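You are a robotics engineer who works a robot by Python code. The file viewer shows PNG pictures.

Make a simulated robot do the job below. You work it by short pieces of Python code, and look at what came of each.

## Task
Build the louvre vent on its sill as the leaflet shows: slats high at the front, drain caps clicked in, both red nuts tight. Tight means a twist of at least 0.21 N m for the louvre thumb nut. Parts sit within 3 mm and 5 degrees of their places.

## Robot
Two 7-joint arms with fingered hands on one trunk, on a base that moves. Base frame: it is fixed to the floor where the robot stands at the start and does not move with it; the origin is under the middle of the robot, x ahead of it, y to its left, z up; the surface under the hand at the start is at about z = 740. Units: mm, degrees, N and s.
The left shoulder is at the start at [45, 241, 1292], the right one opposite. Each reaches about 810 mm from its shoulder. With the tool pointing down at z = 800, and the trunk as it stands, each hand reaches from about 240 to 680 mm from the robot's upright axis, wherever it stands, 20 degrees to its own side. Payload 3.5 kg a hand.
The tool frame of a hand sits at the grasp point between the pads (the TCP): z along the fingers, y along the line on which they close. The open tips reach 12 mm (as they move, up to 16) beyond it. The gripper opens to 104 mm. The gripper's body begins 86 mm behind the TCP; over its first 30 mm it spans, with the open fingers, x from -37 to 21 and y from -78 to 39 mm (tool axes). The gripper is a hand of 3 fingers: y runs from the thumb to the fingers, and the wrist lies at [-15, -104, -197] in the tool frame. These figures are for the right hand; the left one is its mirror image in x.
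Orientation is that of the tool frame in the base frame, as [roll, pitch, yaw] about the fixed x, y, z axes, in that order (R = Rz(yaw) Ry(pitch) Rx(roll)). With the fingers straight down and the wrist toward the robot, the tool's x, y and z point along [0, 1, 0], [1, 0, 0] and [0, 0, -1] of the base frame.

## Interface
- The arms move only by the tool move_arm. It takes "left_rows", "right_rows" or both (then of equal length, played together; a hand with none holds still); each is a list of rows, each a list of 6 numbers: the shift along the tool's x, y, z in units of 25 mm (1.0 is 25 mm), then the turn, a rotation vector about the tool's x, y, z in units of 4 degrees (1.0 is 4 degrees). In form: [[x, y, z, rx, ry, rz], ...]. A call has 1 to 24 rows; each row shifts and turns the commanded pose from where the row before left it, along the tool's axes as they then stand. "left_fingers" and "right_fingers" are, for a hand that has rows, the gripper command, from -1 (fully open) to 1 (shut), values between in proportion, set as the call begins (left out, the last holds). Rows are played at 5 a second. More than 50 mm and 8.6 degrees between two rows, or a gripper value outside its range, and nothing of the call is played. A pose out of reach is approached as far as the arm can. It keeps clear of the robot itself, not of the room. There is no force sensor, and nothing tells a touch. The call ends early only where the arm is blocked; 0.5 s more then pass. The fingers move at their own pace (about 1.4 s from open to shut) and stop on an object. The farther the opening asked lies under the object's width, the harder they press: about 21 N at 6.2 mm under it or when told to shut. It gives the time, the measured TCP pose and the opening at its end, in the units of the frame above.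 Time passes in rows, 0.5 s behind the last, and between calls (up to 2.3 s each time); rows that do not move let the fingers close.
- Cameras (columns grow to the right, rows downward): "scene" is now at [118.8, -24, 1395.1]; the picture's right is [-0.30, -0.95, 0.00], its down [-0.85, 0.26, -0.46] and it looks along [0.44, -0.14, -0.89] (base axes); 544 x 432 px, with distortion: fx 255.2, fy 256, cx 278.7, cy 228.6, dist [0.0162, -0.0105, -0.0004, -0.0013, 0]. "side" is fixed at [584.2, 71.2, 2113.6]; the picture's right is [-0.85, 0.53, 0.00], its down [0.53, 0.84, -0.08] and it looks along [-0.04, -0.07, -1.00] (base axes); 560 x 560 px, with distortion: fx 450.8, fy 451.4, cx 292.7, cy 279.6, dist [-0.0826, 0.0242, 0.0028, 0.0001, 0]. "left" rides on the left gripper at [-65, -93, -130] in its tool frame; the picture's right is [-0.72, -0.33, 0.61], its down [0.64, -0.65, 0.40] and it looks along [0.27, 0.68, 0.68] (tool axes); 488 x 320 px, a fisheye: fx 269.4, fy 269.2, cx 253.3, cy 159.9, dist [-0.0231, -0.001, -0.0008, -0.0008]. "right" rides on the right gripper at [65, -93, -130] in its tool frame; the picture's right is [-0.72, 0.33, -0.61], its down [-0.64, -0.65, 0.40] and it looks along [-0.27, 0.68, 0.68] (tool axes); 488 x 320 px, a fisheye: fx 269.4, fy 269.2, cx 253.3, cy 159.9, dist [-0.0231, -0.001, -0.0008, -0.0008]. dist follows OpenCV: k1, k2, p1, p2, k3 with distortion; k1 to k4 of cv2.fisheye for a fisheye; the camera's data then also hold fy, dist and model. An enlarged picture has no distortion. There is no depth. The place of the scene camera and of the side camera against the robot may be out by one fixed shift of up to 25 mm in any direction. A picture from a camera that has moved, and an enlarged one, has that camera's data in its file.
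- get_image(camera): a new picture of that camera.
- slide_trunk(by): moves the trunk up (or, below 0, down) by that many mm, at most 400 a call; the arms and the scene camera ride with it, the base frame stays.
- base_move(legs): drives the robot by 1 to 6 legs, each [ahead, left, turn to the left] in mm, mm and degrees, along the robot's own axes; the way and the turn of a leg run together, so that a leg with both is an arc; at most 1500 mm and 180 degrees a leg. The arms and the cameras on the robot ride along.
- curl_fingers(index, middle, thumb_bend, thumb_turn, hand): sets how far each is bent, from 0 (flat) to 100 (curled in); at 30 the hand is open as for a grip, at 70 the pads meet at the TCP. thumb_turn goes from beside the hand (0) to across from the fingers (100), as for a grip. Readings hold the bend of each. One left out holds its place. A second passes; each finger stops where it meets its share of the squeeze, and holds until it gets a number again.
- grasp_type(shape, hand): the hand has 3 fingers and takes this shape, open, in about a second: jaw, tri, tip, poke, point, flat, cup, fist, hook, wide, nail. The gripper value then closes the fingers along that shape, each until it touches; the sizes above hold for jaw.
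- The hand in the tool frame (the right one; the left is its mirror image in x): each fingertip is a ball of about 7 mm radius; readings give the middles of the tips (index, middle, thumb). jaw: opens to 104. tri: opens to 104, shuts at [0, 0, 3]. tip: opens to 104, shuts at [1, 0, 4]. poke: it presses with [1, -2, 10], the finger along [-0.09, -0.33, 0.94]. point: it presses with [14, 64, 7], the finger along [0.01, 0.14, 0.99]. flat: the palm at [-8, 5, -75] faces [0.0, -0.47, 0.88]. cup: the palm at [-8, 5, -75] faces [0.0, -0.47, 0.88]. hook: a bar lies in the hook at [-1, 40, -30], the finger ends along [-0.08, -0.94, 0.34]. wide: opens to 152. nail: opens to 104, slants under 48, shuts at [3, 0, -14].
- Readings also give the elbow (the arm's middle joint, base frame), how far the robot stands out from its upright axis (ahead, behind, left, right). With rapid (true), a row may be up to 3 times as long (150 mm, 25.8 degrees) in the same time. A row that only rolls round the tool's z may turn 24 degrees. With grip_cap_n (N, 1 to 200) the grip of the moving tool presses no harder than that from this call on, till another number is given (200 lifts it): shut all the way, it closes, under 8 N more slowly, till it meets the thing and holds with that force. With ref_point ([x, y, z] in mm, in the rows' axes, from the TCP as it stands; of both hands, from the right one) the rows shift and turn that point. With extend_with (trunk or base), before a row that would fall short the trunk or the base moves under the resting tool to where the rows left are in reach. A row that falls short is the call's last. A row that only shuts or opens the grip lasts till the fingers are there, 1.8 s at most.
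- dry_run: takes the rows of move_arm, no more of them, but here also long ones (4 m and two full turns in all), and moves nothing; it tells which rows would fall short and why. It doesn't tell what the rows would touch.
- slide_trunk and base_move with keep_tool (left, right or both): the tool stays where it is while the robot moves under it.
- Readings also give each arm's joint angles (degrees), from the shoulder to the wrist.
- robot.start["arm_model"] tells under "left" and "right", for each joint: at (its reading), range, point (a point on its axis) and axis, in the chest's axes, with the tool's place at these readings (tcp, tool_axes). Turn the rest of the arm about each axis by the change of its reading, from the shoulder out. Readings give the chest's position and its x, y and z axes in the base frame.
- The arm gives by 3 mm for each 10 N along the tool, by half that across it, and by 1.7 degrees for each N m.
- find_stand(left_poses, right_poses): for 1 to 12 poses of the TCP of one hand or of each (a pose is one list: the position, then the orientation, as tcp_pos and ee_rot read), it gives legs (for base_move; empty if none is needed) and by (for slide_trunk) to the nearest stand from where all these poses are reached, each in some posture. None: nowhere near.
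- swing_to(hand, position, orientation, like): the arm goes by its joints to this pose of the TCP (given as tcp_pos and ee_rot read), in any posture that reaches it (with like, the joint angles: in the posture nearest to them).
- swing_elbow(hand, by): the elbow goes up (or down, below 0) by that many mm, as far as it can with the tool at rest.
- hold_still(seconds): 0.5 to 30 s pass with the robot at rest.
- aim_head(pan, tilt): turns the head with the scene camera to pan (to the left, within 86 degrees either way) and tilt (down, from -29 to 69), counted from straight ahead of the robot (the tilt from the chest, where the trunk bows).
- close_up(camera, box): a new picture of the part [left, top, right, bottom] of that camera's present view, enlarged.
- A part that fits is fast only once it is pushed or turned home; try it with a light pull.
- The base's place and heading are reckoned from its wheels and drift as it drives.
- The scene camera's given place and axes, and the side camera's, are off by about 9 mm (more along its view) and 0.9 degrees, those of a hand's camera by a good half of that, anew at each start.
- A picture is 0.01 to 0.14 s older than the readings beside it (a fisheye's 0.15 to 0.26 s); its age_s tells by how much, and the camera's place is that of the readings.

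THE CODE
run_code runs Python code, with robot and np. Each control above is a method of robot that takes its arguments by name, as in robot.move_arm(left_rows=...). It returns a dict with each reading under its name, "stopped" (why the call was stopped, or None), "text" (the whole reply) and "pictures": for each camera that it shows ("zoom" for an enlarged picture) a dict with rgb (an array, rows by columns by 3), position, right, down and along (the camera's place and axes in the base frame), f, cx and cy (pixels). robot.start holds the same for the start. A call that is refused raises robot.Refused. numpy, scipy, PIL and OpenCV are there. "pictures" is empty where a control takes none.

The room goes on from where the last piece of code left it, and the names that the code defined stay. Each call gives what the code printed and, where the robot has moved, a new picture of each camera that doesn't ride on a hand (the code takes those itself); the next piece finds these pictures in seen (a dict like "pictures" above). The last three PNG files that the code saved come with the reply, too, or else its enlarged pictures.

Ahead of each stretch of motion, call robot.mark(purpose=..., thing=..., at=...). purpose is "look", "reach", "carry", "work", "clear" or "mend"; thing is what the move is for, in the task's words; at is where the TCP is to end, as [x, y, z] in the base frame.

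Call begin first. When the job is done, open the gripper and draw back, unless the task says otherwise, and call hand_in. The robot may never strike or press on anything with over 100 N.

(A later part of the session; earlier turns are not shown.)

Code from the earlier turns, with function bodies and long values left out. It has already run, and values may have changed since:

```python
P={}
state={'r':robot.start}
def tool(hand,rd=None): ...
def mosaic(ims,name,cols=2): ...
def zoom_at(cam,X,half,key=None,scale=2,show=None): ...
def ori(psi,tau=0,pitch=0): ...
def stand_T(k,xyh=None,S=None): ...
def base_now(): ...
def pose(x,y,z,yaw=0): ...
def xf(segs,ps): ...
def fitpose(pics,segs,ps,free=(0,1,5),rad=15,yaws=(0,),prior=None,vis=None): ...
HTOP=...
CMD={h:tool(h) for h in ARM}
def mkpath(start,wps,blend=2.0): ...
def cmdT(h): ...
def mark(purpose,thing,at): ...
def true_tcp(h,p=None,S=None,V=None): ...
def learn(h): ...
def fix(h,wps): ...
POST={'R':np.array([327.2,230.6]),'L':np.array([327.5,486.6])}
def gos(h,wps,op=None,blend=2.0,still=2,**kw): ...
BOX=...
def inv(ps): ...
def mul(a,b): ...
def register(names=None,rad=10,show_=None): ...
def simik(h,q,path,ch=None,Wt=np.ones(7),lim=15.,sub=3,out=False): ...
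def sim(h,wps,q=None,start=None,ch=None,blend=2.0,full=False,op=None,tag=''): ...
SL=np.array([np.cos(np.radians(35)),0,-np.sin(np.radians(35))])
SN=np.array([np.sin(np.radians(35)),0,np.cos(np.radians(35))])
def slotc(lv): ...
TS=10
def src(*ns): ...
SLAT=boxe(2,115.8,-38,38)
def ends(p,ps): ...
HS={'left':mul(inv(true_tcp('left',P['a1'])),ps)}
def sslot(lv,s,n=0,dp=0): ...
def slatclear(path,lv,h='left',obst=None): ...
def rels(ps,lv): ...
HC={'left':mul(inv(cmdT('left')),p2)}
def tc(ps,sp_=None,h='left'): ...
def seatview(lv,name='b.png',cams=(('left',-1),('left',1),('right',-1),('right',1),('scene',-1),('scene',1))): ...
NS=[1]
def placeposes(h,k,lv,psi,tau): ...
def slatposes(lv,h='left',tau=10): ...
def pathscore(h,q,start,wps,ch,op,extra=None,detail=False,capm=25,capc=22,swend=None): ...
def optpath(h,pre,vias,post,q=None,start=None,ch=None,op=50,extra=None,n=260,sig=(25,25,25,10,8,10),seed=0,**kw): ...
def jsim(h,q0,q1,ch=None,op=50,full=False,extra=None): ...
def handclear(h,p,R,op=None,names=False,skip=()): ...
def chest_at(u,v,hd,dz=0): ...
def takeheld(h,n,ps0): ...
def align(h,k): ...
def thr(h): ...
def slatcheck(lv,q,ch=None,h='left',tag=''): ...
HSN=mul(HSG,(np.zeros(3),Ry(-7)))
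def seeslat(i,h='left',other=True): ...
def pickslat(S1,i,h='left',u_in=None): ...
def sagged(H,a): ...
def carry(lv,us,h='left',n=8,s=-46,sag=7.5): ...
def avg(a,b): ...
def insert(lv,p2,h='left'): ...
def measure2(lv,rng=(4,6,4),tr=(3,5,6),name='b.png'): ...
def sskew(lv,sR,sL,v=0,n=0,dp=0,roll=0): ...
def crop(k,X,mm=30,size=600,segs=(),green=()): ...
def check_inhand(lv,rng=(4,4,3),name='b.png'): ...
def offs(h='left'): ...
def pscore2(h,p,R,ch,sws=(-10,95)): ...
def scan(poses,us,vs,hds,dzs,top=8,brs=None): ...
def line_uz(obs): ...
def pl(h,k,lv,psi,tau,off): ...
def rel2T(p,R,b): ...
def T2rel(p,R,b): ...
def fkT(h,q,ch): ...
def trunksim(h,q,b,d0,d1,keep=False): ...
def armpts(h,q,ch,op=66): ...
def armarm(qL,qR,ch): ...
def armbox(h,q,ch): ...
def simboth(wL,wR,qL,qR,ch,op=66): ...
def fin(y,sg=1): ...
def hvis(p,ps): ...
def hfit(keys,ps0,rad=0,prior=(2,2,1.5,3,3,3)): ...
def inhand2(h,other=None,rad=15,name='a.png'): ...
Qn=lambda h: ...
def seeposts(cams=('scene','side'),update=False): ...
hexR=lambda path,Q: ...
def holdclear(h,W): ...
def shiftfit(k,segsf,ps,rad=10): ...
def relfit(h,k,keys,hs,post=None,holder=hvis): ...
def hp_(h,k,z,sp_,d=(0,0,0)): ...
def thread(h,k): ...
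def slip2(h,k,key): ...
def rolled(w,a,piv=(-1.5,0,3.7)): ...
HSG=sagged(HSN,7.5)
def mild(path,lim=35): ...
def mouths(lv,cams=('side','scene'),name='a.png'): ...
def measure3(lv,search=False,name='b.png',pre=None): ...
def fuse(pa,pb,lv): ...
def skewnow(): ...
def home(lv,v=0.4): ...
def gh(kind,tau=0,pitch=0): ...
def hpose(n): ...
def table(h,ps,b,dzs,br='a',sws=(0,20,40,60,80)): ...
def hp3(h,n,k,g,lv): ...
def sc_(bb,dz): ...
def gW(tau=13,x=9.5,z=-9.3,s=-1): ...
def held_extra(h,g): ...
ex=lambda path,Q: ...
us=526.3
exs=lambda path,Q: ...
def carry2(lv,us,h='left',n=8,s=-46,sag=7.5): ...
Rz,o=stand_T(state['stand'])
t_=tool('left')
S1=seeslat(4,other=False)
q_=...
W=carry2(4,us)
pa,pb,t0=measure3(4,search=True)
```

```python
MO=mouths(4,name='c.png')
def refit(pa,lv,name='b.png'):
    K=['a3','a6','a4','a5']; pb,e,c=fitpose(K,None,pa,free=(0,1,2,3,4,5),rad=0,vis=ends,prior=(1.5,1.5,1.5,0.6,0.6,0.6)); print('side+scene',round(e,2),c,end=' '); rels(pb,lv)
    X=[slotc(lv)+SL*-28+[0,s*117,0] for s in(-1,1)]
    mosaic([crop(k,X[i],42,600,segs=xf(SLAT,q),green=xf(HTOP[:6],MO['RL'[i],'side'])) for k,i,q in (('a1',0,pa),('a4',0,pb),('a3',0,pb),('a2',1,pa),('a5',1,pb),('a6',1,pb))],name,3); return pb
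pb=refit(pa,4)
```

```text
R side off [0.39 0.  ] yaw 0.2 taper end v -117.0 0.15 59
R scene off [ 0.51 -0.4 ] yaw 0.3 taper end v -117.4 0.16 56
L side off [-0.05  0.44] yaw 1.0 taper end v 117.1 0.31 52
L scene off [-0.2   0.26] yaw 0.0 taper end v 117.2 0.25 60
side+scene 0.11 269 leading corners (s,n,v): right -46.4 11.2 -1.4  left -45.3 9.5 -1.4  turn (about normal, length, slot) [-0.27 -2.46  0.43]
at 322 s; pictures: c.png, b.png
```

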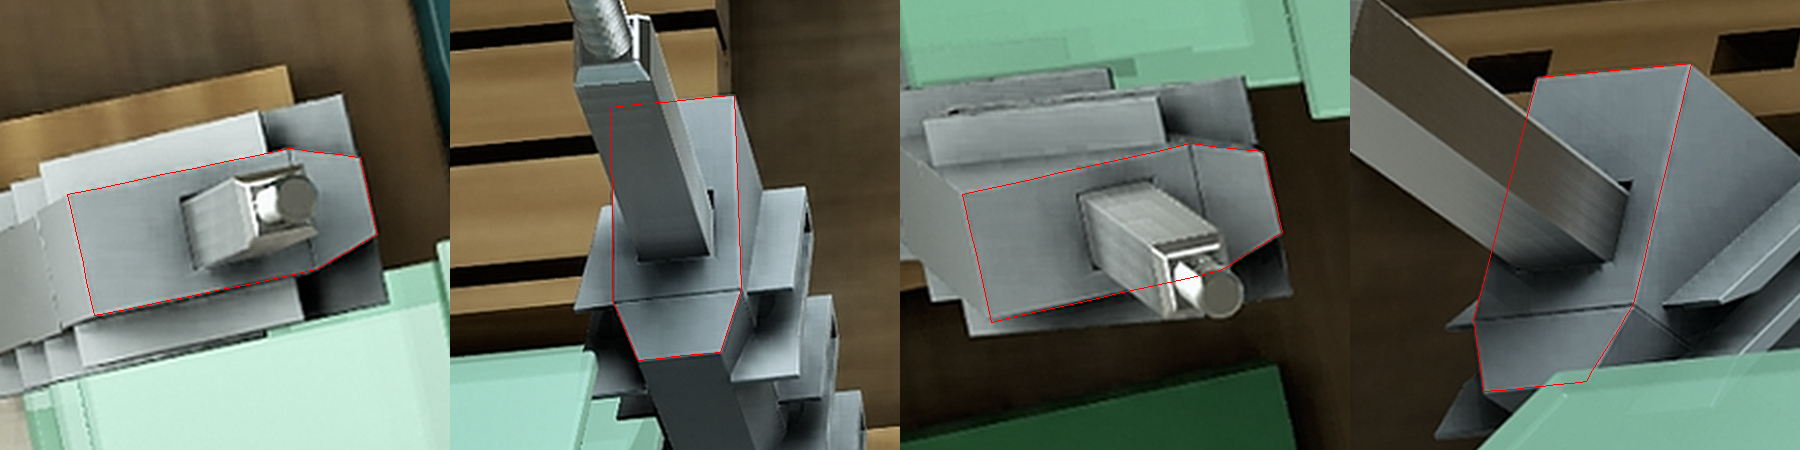

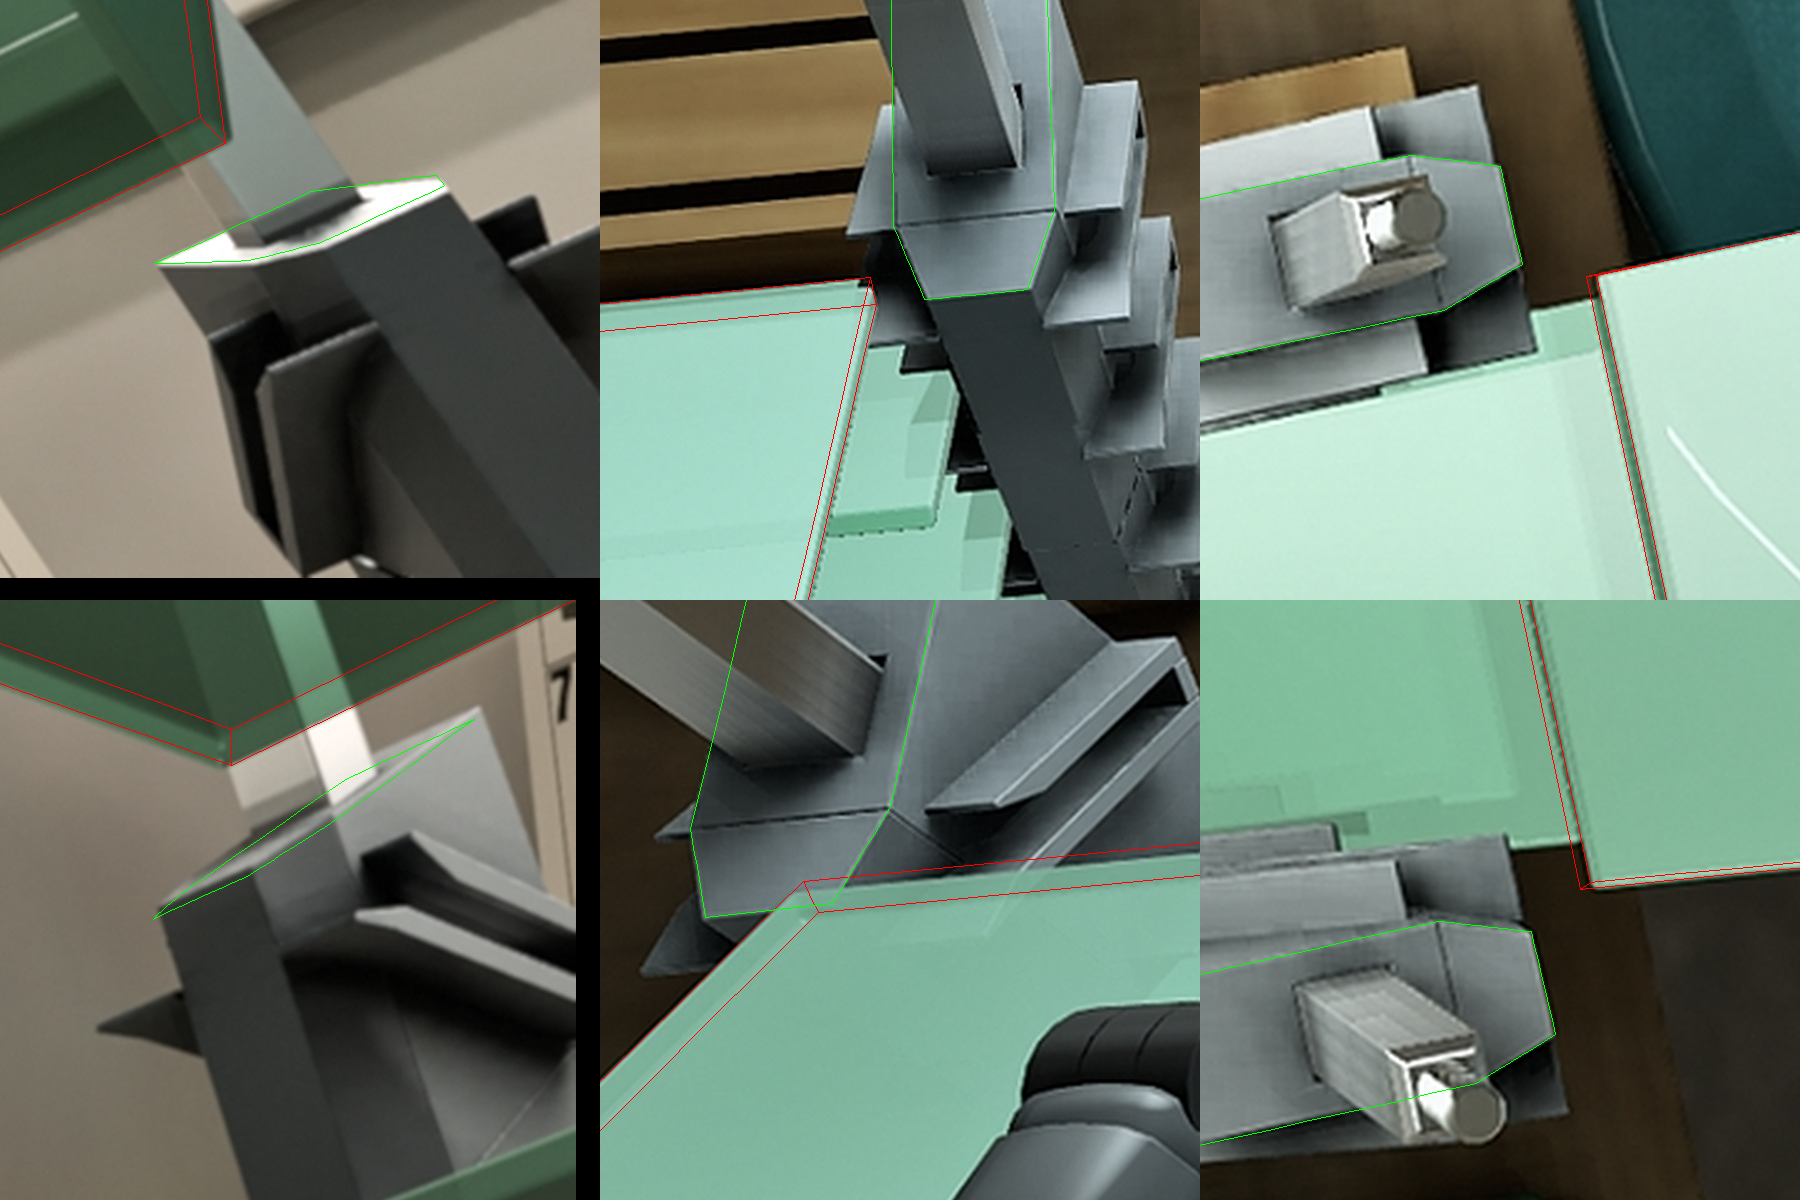

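```python
cur=fuse(pa,pb,4); HC['left']=mul(inv(cmdT('left')),cur); HS['left']=mul(inv(t0),pa); VM=0.05; lv=4
mark('work','slat',tc(sskew(lv,25,25,0))[0])
gos('left',[tc(sskew(lv,-36,-41,VM+.8,3),8),tc(sskew(lv,-24,-35,VM+1.2,.8),5)],blend=1.0,still=2)
pa,pb,t0=measure3(4); pb=refit(pa,4); print(offs())
```

```text
fused [-45.8 -45.2  12.1  10.2  -1.4  -3. ]
left t=323.3 tcp [247.   357.24 975.1 ] off cmd [-0.22  0.78 -0.07] [-0.06 -0.03  0.26] open 0.6 q [22, 54, -91, 127, -87, -76, 118] elbow [ -47.  638. 1079.] chest z 1271.4
search [-0.75  0.3   0.27 -0.22  0.07 -0.25] 833
in hand [-0.18  0.15  0.09] [-0.25  0.06 -0.09] 0.11 178
leading corners (s,n,v): right -23.8 1.5 0.9  left -34.3 0.8 0.7  turn (about normal, length, slot) [ 2.62 -0.17  0.17]
search [ 1.77 -1.27  3.4   0.69  1.24  0.5 ] 1345
side+scene 0.22 219 leading corners (s,n,v): right -26.0 1.9 0.8  left -37.2 -2.1 0.6  turn (about normal, length, slot) [2.75 2.53 1.05]
side+scene 0.18 243 leading corners (s,n,v): right -24.4 0.2 0.6  left -33.9 -0.9 0.5  turn (about normal, length, slot) [2.35 0.28 0.29]
[-0.14 -0.18  0.78]
at 323 s; pictures: scene, side, b.png
```

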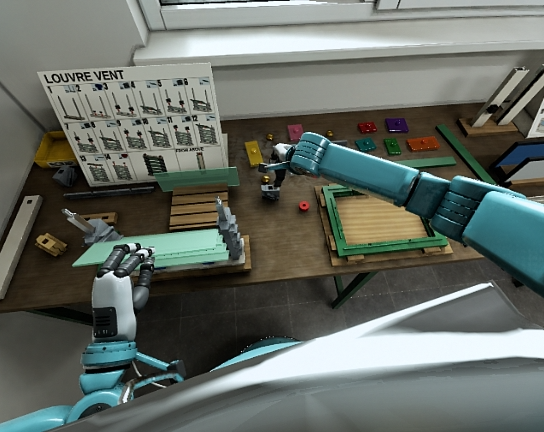

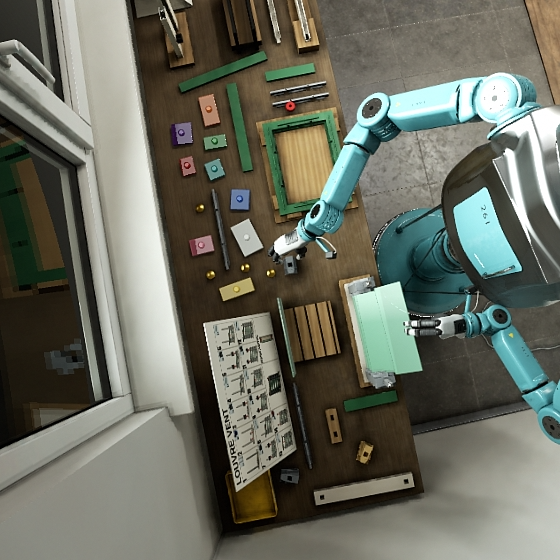

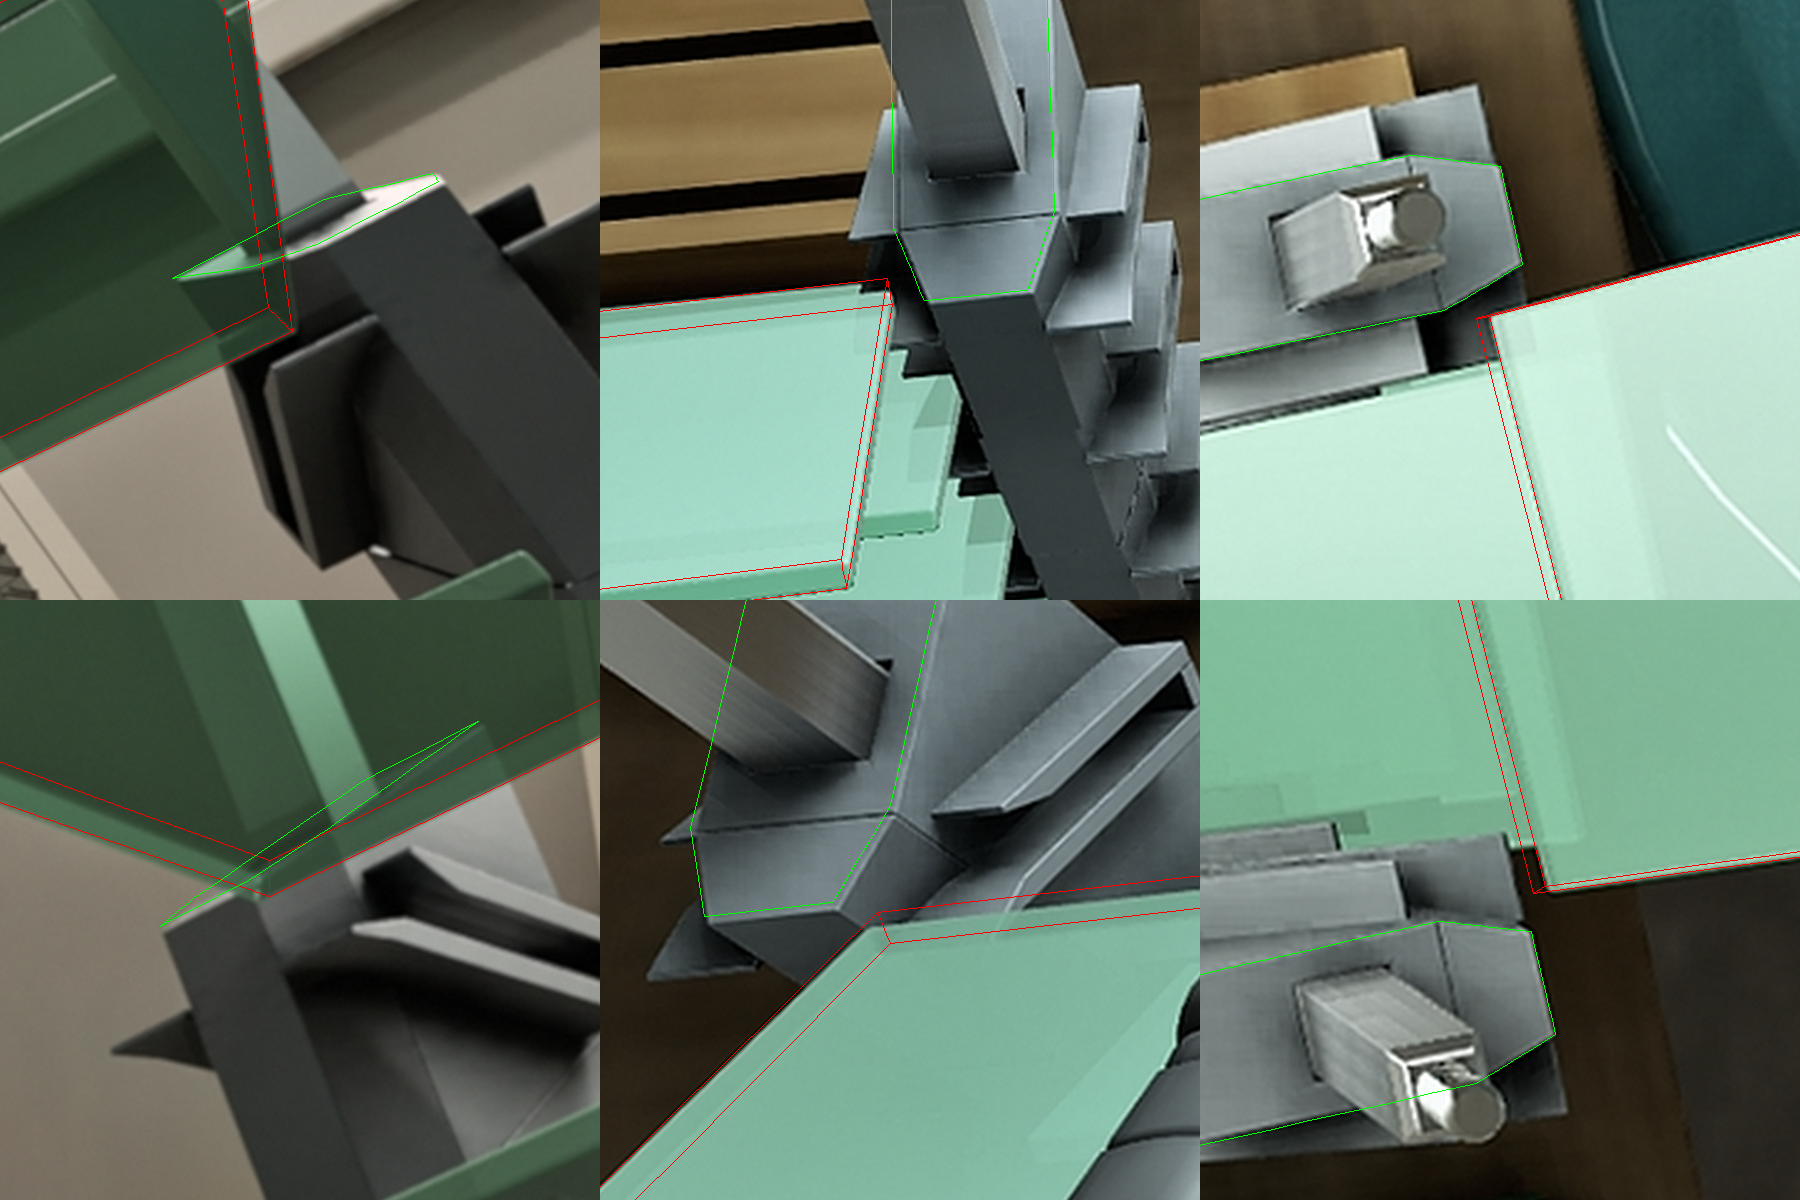

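```python
cur=fuse(pa,pb,4); cur=(cur[0]+SN*0.4,cur[1]); HC['left']=mul(inv(cmdT('left')),cur); HS['left']=mul(inv(t0),pa)
gos('left',[tc(sskew(lv,-22,-33,VM+1.4,.5),4),tc(sskew(lv,-12,-24,VM+1.2,.3),5),tc(sskew(lv,-11,-23,VM-.6,.3),2)],blend=1.0,still=2)
pa,pb,t0=measure3(4); pb=refit(pa,4); print(offs())
```

```text
fused [-24.1 -34.1   0.8  -0.1   0.5   0.1]
left t=325.2 tcp [256.58 354.21 968.6 ] off cmd [-0.27 -0.58  0.85] [-0.01  0.08  0.08] open 1.1 q [23, 52, -91, 124, -86, -76, 119] elbow [ -44.  630. 1073.] chest z 1271.4
search [-0.06 -0.66  0.56  0.57  0.21  1.54] 805
in hand [-0.04  0.17 -0.26] [0.51 0.31 1.44] 0.11 175
leading corners (s,n,v): right -10.0 2.6 -0.7  left -23.9 -2.4 -1.1  turn (about normal, length, slot) [3.43 0.2  1.23]
search [0.93 0.93 2.69 0.38 1.64 0.22] 1418
side+scene 0.19 214 leading corners (s,n,v): right -12.5 3.8 -0.0  left -25.1 -4.2 -0.5  turn (about normal, length, slot) [3.08 1.87 2.04]
side+scene 0.14 212 leading corners (s,n,v): right -11.1 1.2 -0.1  left -23.5 -3.6 -0.5  turn (about normal, length, slot) [3.07 0.85 1.21]
[-0.71  0.54 -0.58]
at 325 s; pictures: scene, side, b.png
```

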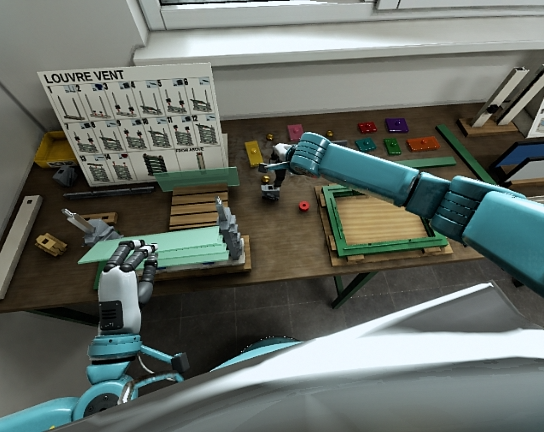

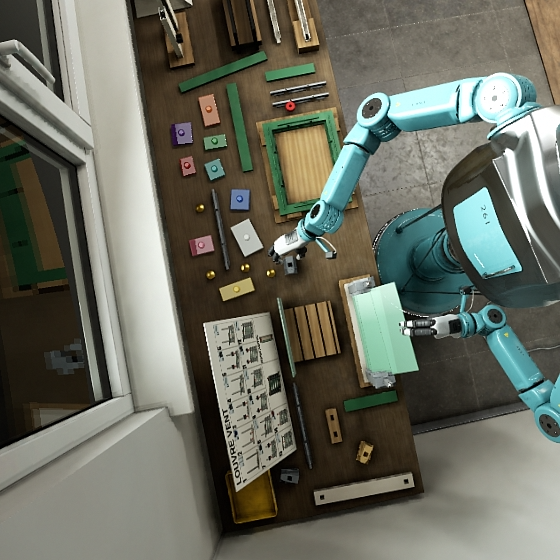

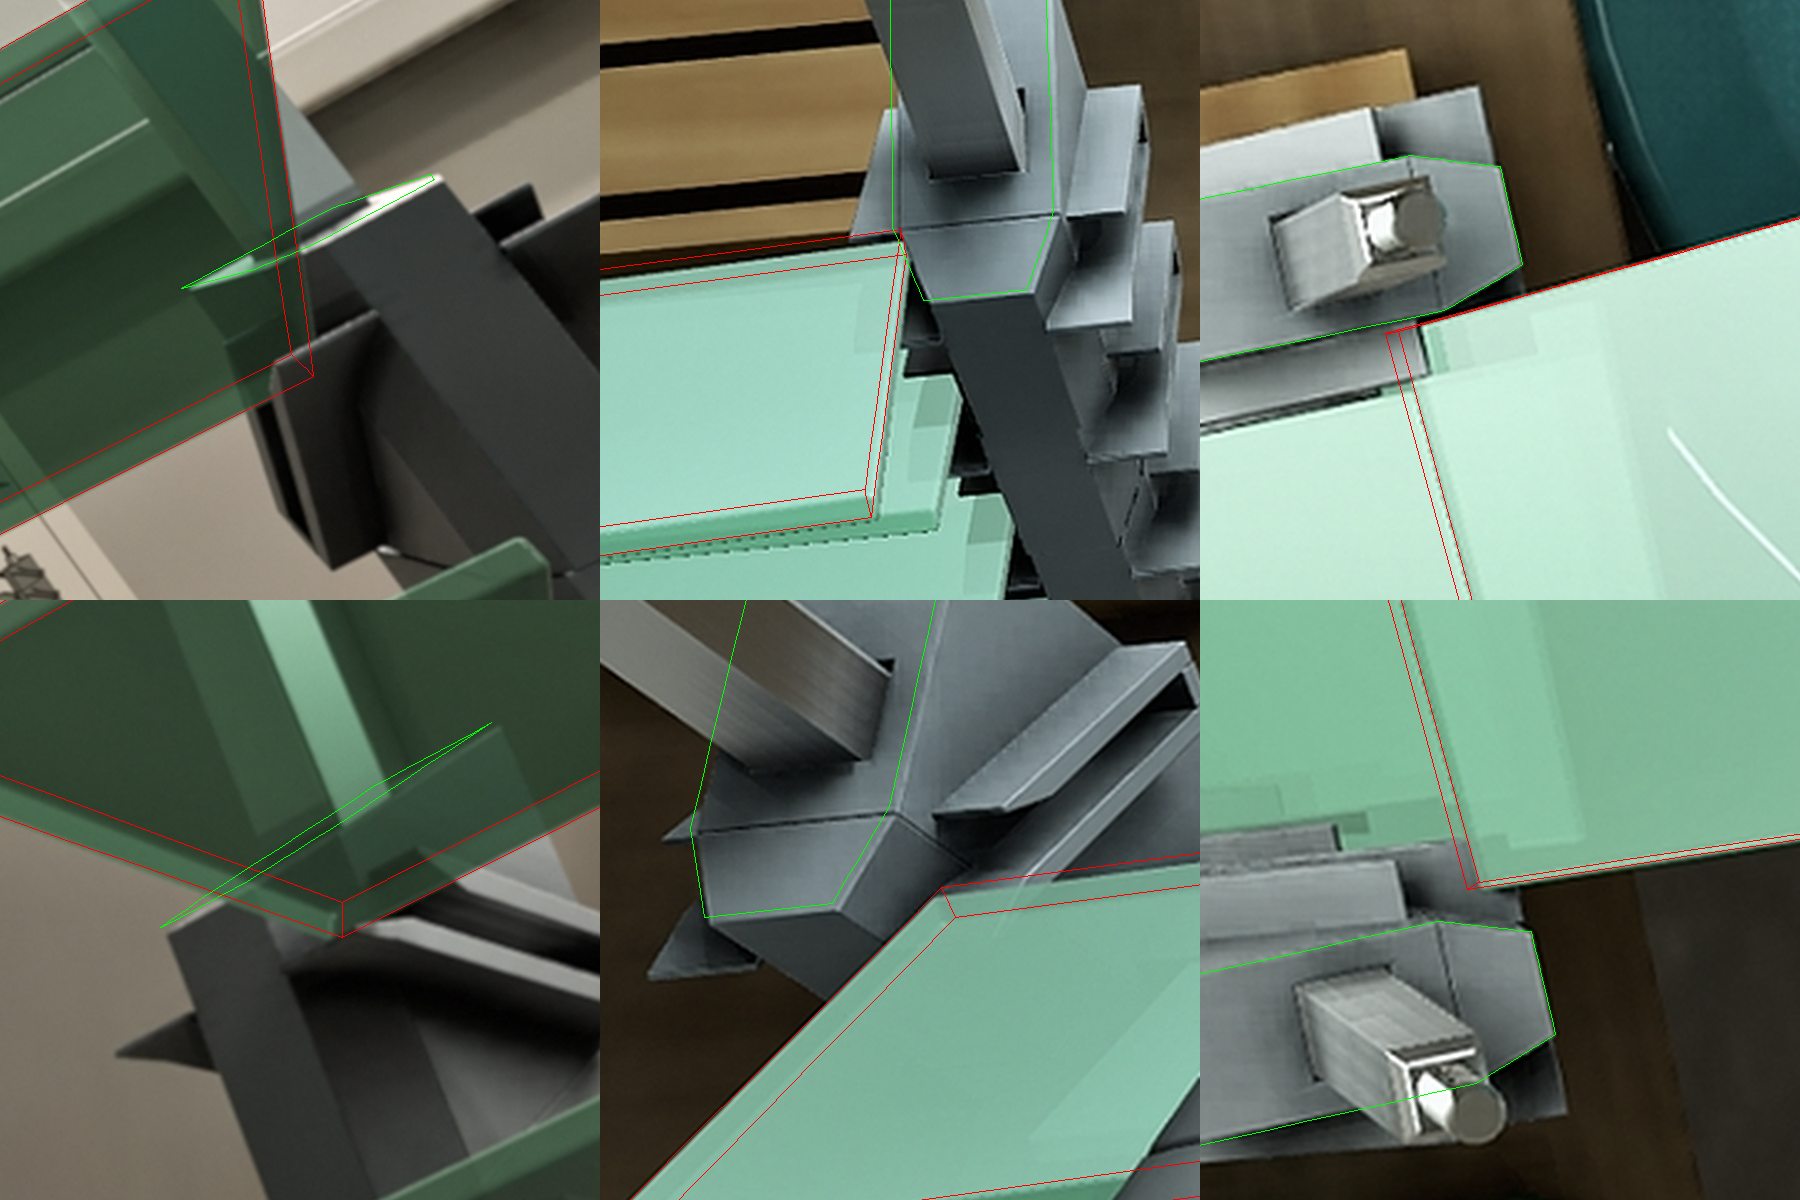

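```python
cur=fuse(pa,pb,4); cur=(cur[0]+SN*0.3,cur[1]); HC['left']=mul(inv(cmdT('left')),cur); HS['left']=mul(inv(t0),pa)
gos('left',[tc(sskew(lv,-11,-22.5,VM-.7,0.1),2),tc(sskew(lv,-11,-11,VM-.6),3),tc(sskew(lv,-4,-4,VM-.2),5)],blend=1.0,still=2)
ps,a=check_inhand(4); print(offs())
```

```text
fused [-10.6 -23.7   1.9  -3.   -0.3   0.5]
left t=326.8 tcp [267.44 357.42 960.3 ] off cmd [ 0.15 -1.45  0.35] [ 0.22 -0.07  0.23] open 0.7 q [25, 54, -91, 121, -88, -72, 125] elbow [ -37.  635. 1079.] chest z 1271.4
search [ 0.97 -1.62 -1.05  0.96  0.07  0.99] 790
in-hand change [0.1  0.18 0.05] [-0.23 -0.23  0.27] 0.09 157
leading corners (s,n,v): right -3.2 0.8 -0.7  left -3.7 0.1 -0.7  turn (about normal, length, slot) [ 0.14 -0.67  0.17]
[-0.08  0.37 -1.45]
at 327 s; pictures: scene, side, b.png
```

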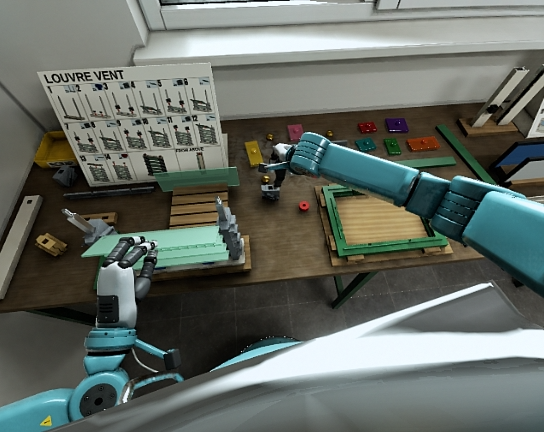

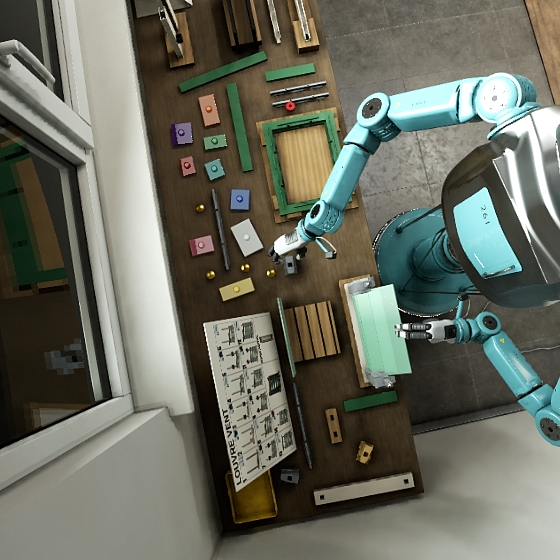

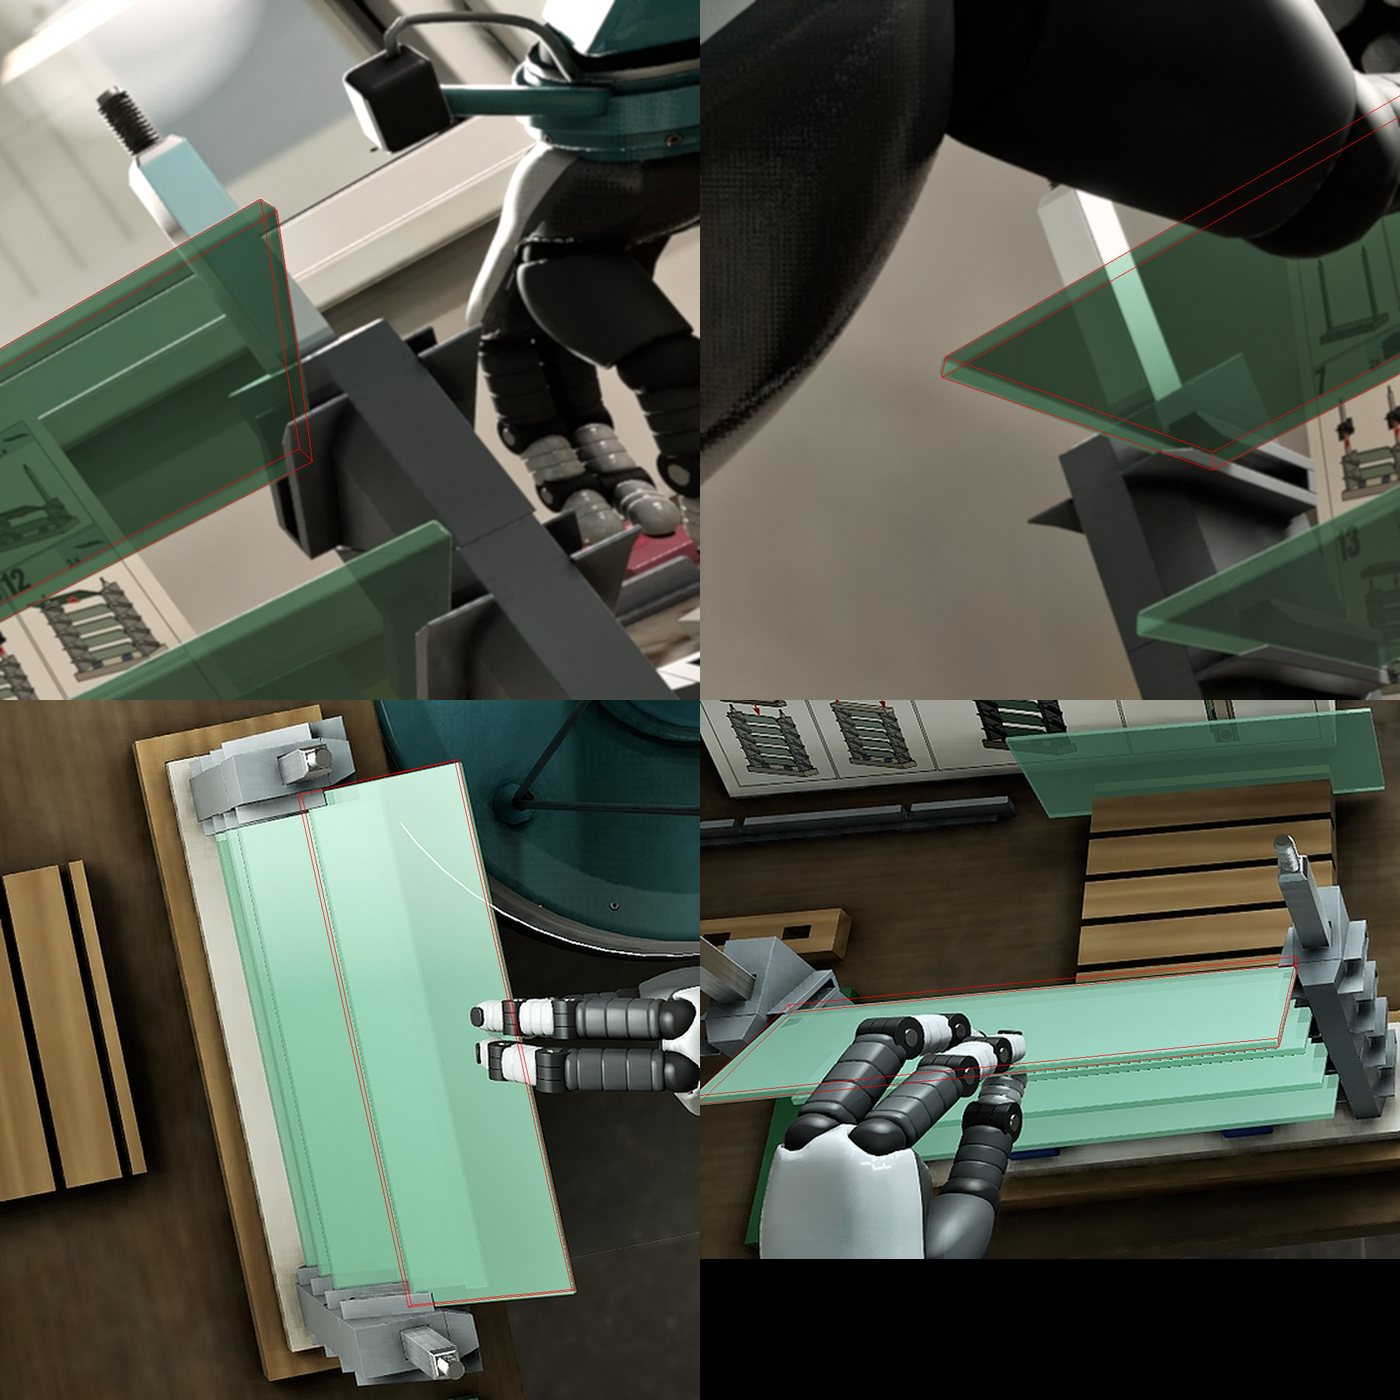

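```python
def home(lv,v=0.4,end=25.3):
    gos('left',[tc(sskew(lv,14,14,v),6)],blend=1.0,still=1); o=offs(); a=skewnow(); print(o)
    if abs(a)<1.5 and o[0]>-3:
        gos('left',[tc(sskew(lv,21,21,v),6),tc(sskew(lv,end,end,v),3)],blend=1.0,still=1); print(offs()); skewnow()
    else: print('NOT PUSHED ON')
HS['left']=mul(inv(true_tcp('left',P['a1'])),ps)
home(4,0.3); ps,a=check_inhand(4,name='a.png'); seatview(4,cams=(('left',-1),('left',1),('side',-1),('side',1),('scene',-1),('scene',1)));
```

```text
left t=328.5 tcp [282.67 359.82 950.5 ] off cmd [0.63 0.5  0.87] [ 0.22 -0.07  0.13] open 0.7 q [26, 52, -90, 118, -87, -71, 127] elbow [ -28.  633. 1075.] chest z 1271.4
search [ 0.1  -0.12 -0.23  0.52 -0.31  0.37] 715
in hand [ 0.15 -0.01 -0.15] [-0.1  -0.05  0.01]
[0.02 1.07 0.5 ]
left t=329.7 tcp [292.01 359.69 943.1 ] off cmd [ 0.71  0.36 -0.05] [0.23 0.03 0.12] open 0.7 q [26, 51, -89, 115, -87, -70, 128] elbow [ -27.  630. 1070.] chest z 1271.4
[0.61 0.37 0.36]
search [ 0.35  0.08 -0.64  0.94 -0.48  0.6 ] 743
in hand [-0.05  0.08 -0.25] [-0.14  0.44 -0.  ]
search [ 0.96  0.02 -1.01  1.04 -0.2   0.64] 762
in-hand change [ 1.41  2.44 -2.23] [-0.15  0.96 -0.03] 0.1 157
leading corners (s,n,v): right 28.3 2.6 2.4  left 28.8 2.0 2.4  turn (about normal, length, slot) [-0.13  0.36  0.15]
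at 330 s; pictures: scene, side, a.png, b.png
```

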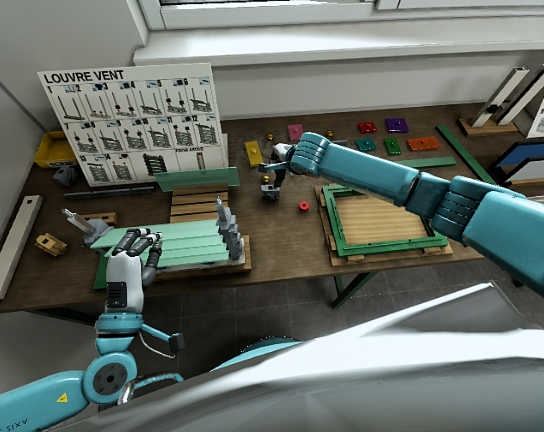

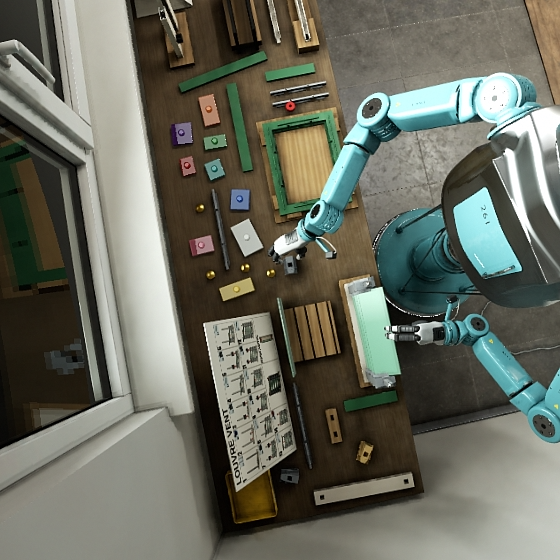

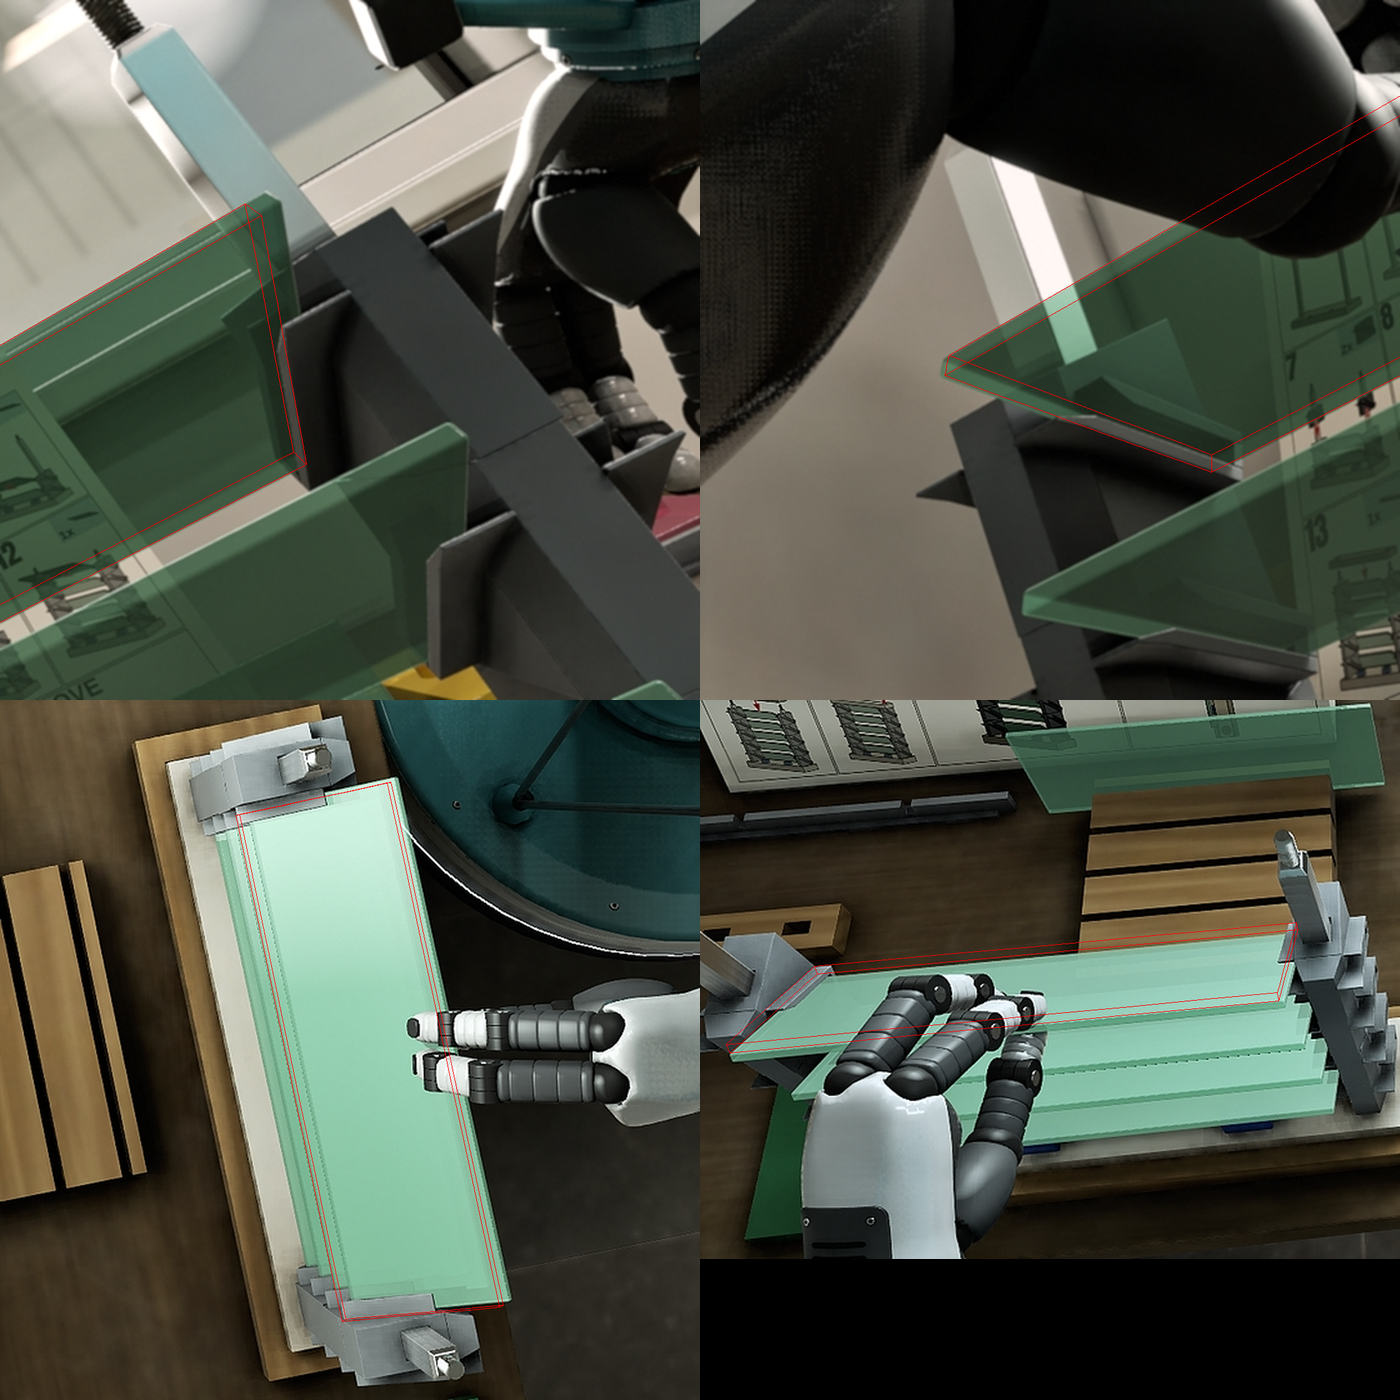

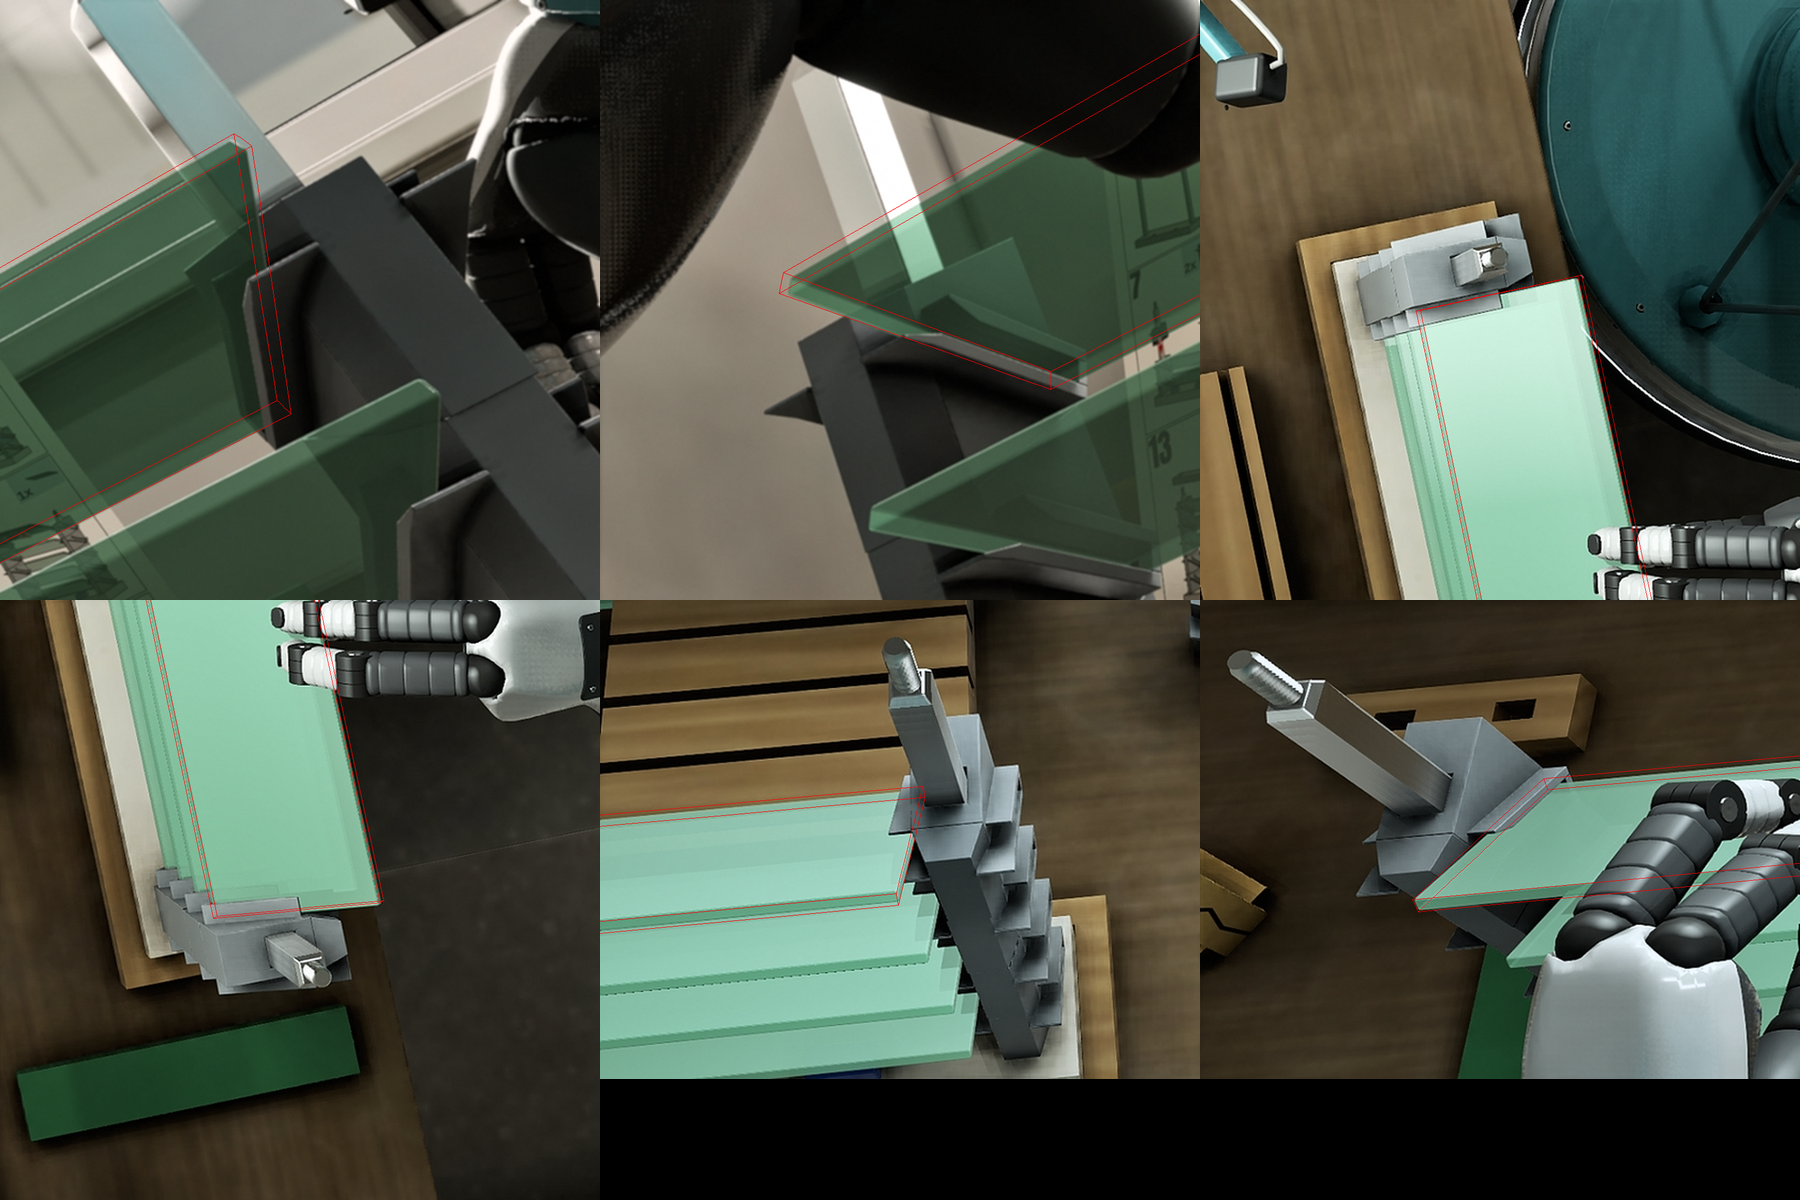

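```python
b=base_now(); N1=np.array([454.4,26,758]); N2=np.array([406.5,-382,758])
zoom_at('scene',N2-[0,0,8],46,'n2d',2); zoom_at('side',N2-[0,0,8],47,'n2e',2); zoom_at('scene',N1-[0,0,8],46,'n1d',2); zoom_at('right',N1-[0,0,8],45,'n1e',2)
mosaic([crop(k,X-[0,0,8],45,600) for k,X in (('n2a',N2),('n2b',N2),('n2c',N2),('n2d',N2),('n2e',N2),('n1d',N1))],'a.png',3)
print('N2'); table('right',(N2-[0,0,2],ori(0,0)),b,(-60,-20),sws=(0,20,40,60))
gW5=gW(15,11.3,-8.3,1)
print('H3 place'); table('right',mul(pose(*POST['R'],1068,0),gW5),b,(-20,),sws=(0,20,40,60))
```

```text
N2
-60 510 [9, 28, 45, 69, 42, -63, -44] m51 p455 | [0, 36, 32, 69, 54, -54, -35] m59 p499 | [-6, 46, 20, 69, 65, -44, -27] m60 p534 | [-10, 57, 6, 69, 76, -33, -20] m56 p553
-20 537 [11, 28, 42, 57, 44, -55, -50] m51 p451 | [5, 36, 28, 57, 56, -48, -42] m55 p488 | [1, 45, 12, 57, 69, -39, -35] m55 p519 | [0, 54, -5, 57, 83, -29, -31] m55 p540
H3 place
-20 431 [44, -16, -9, 96, 41, -124, -31] m-9 p147 | [48, -2, -22, 96, 59, -112, -20] m3 p174 | [55, 11, -37, 96, 73, -98, -14] m17 p200 | [65, 21, -54, 96, 86, -83, -11] m32 p216
at 330 s; pictures: a.png
```

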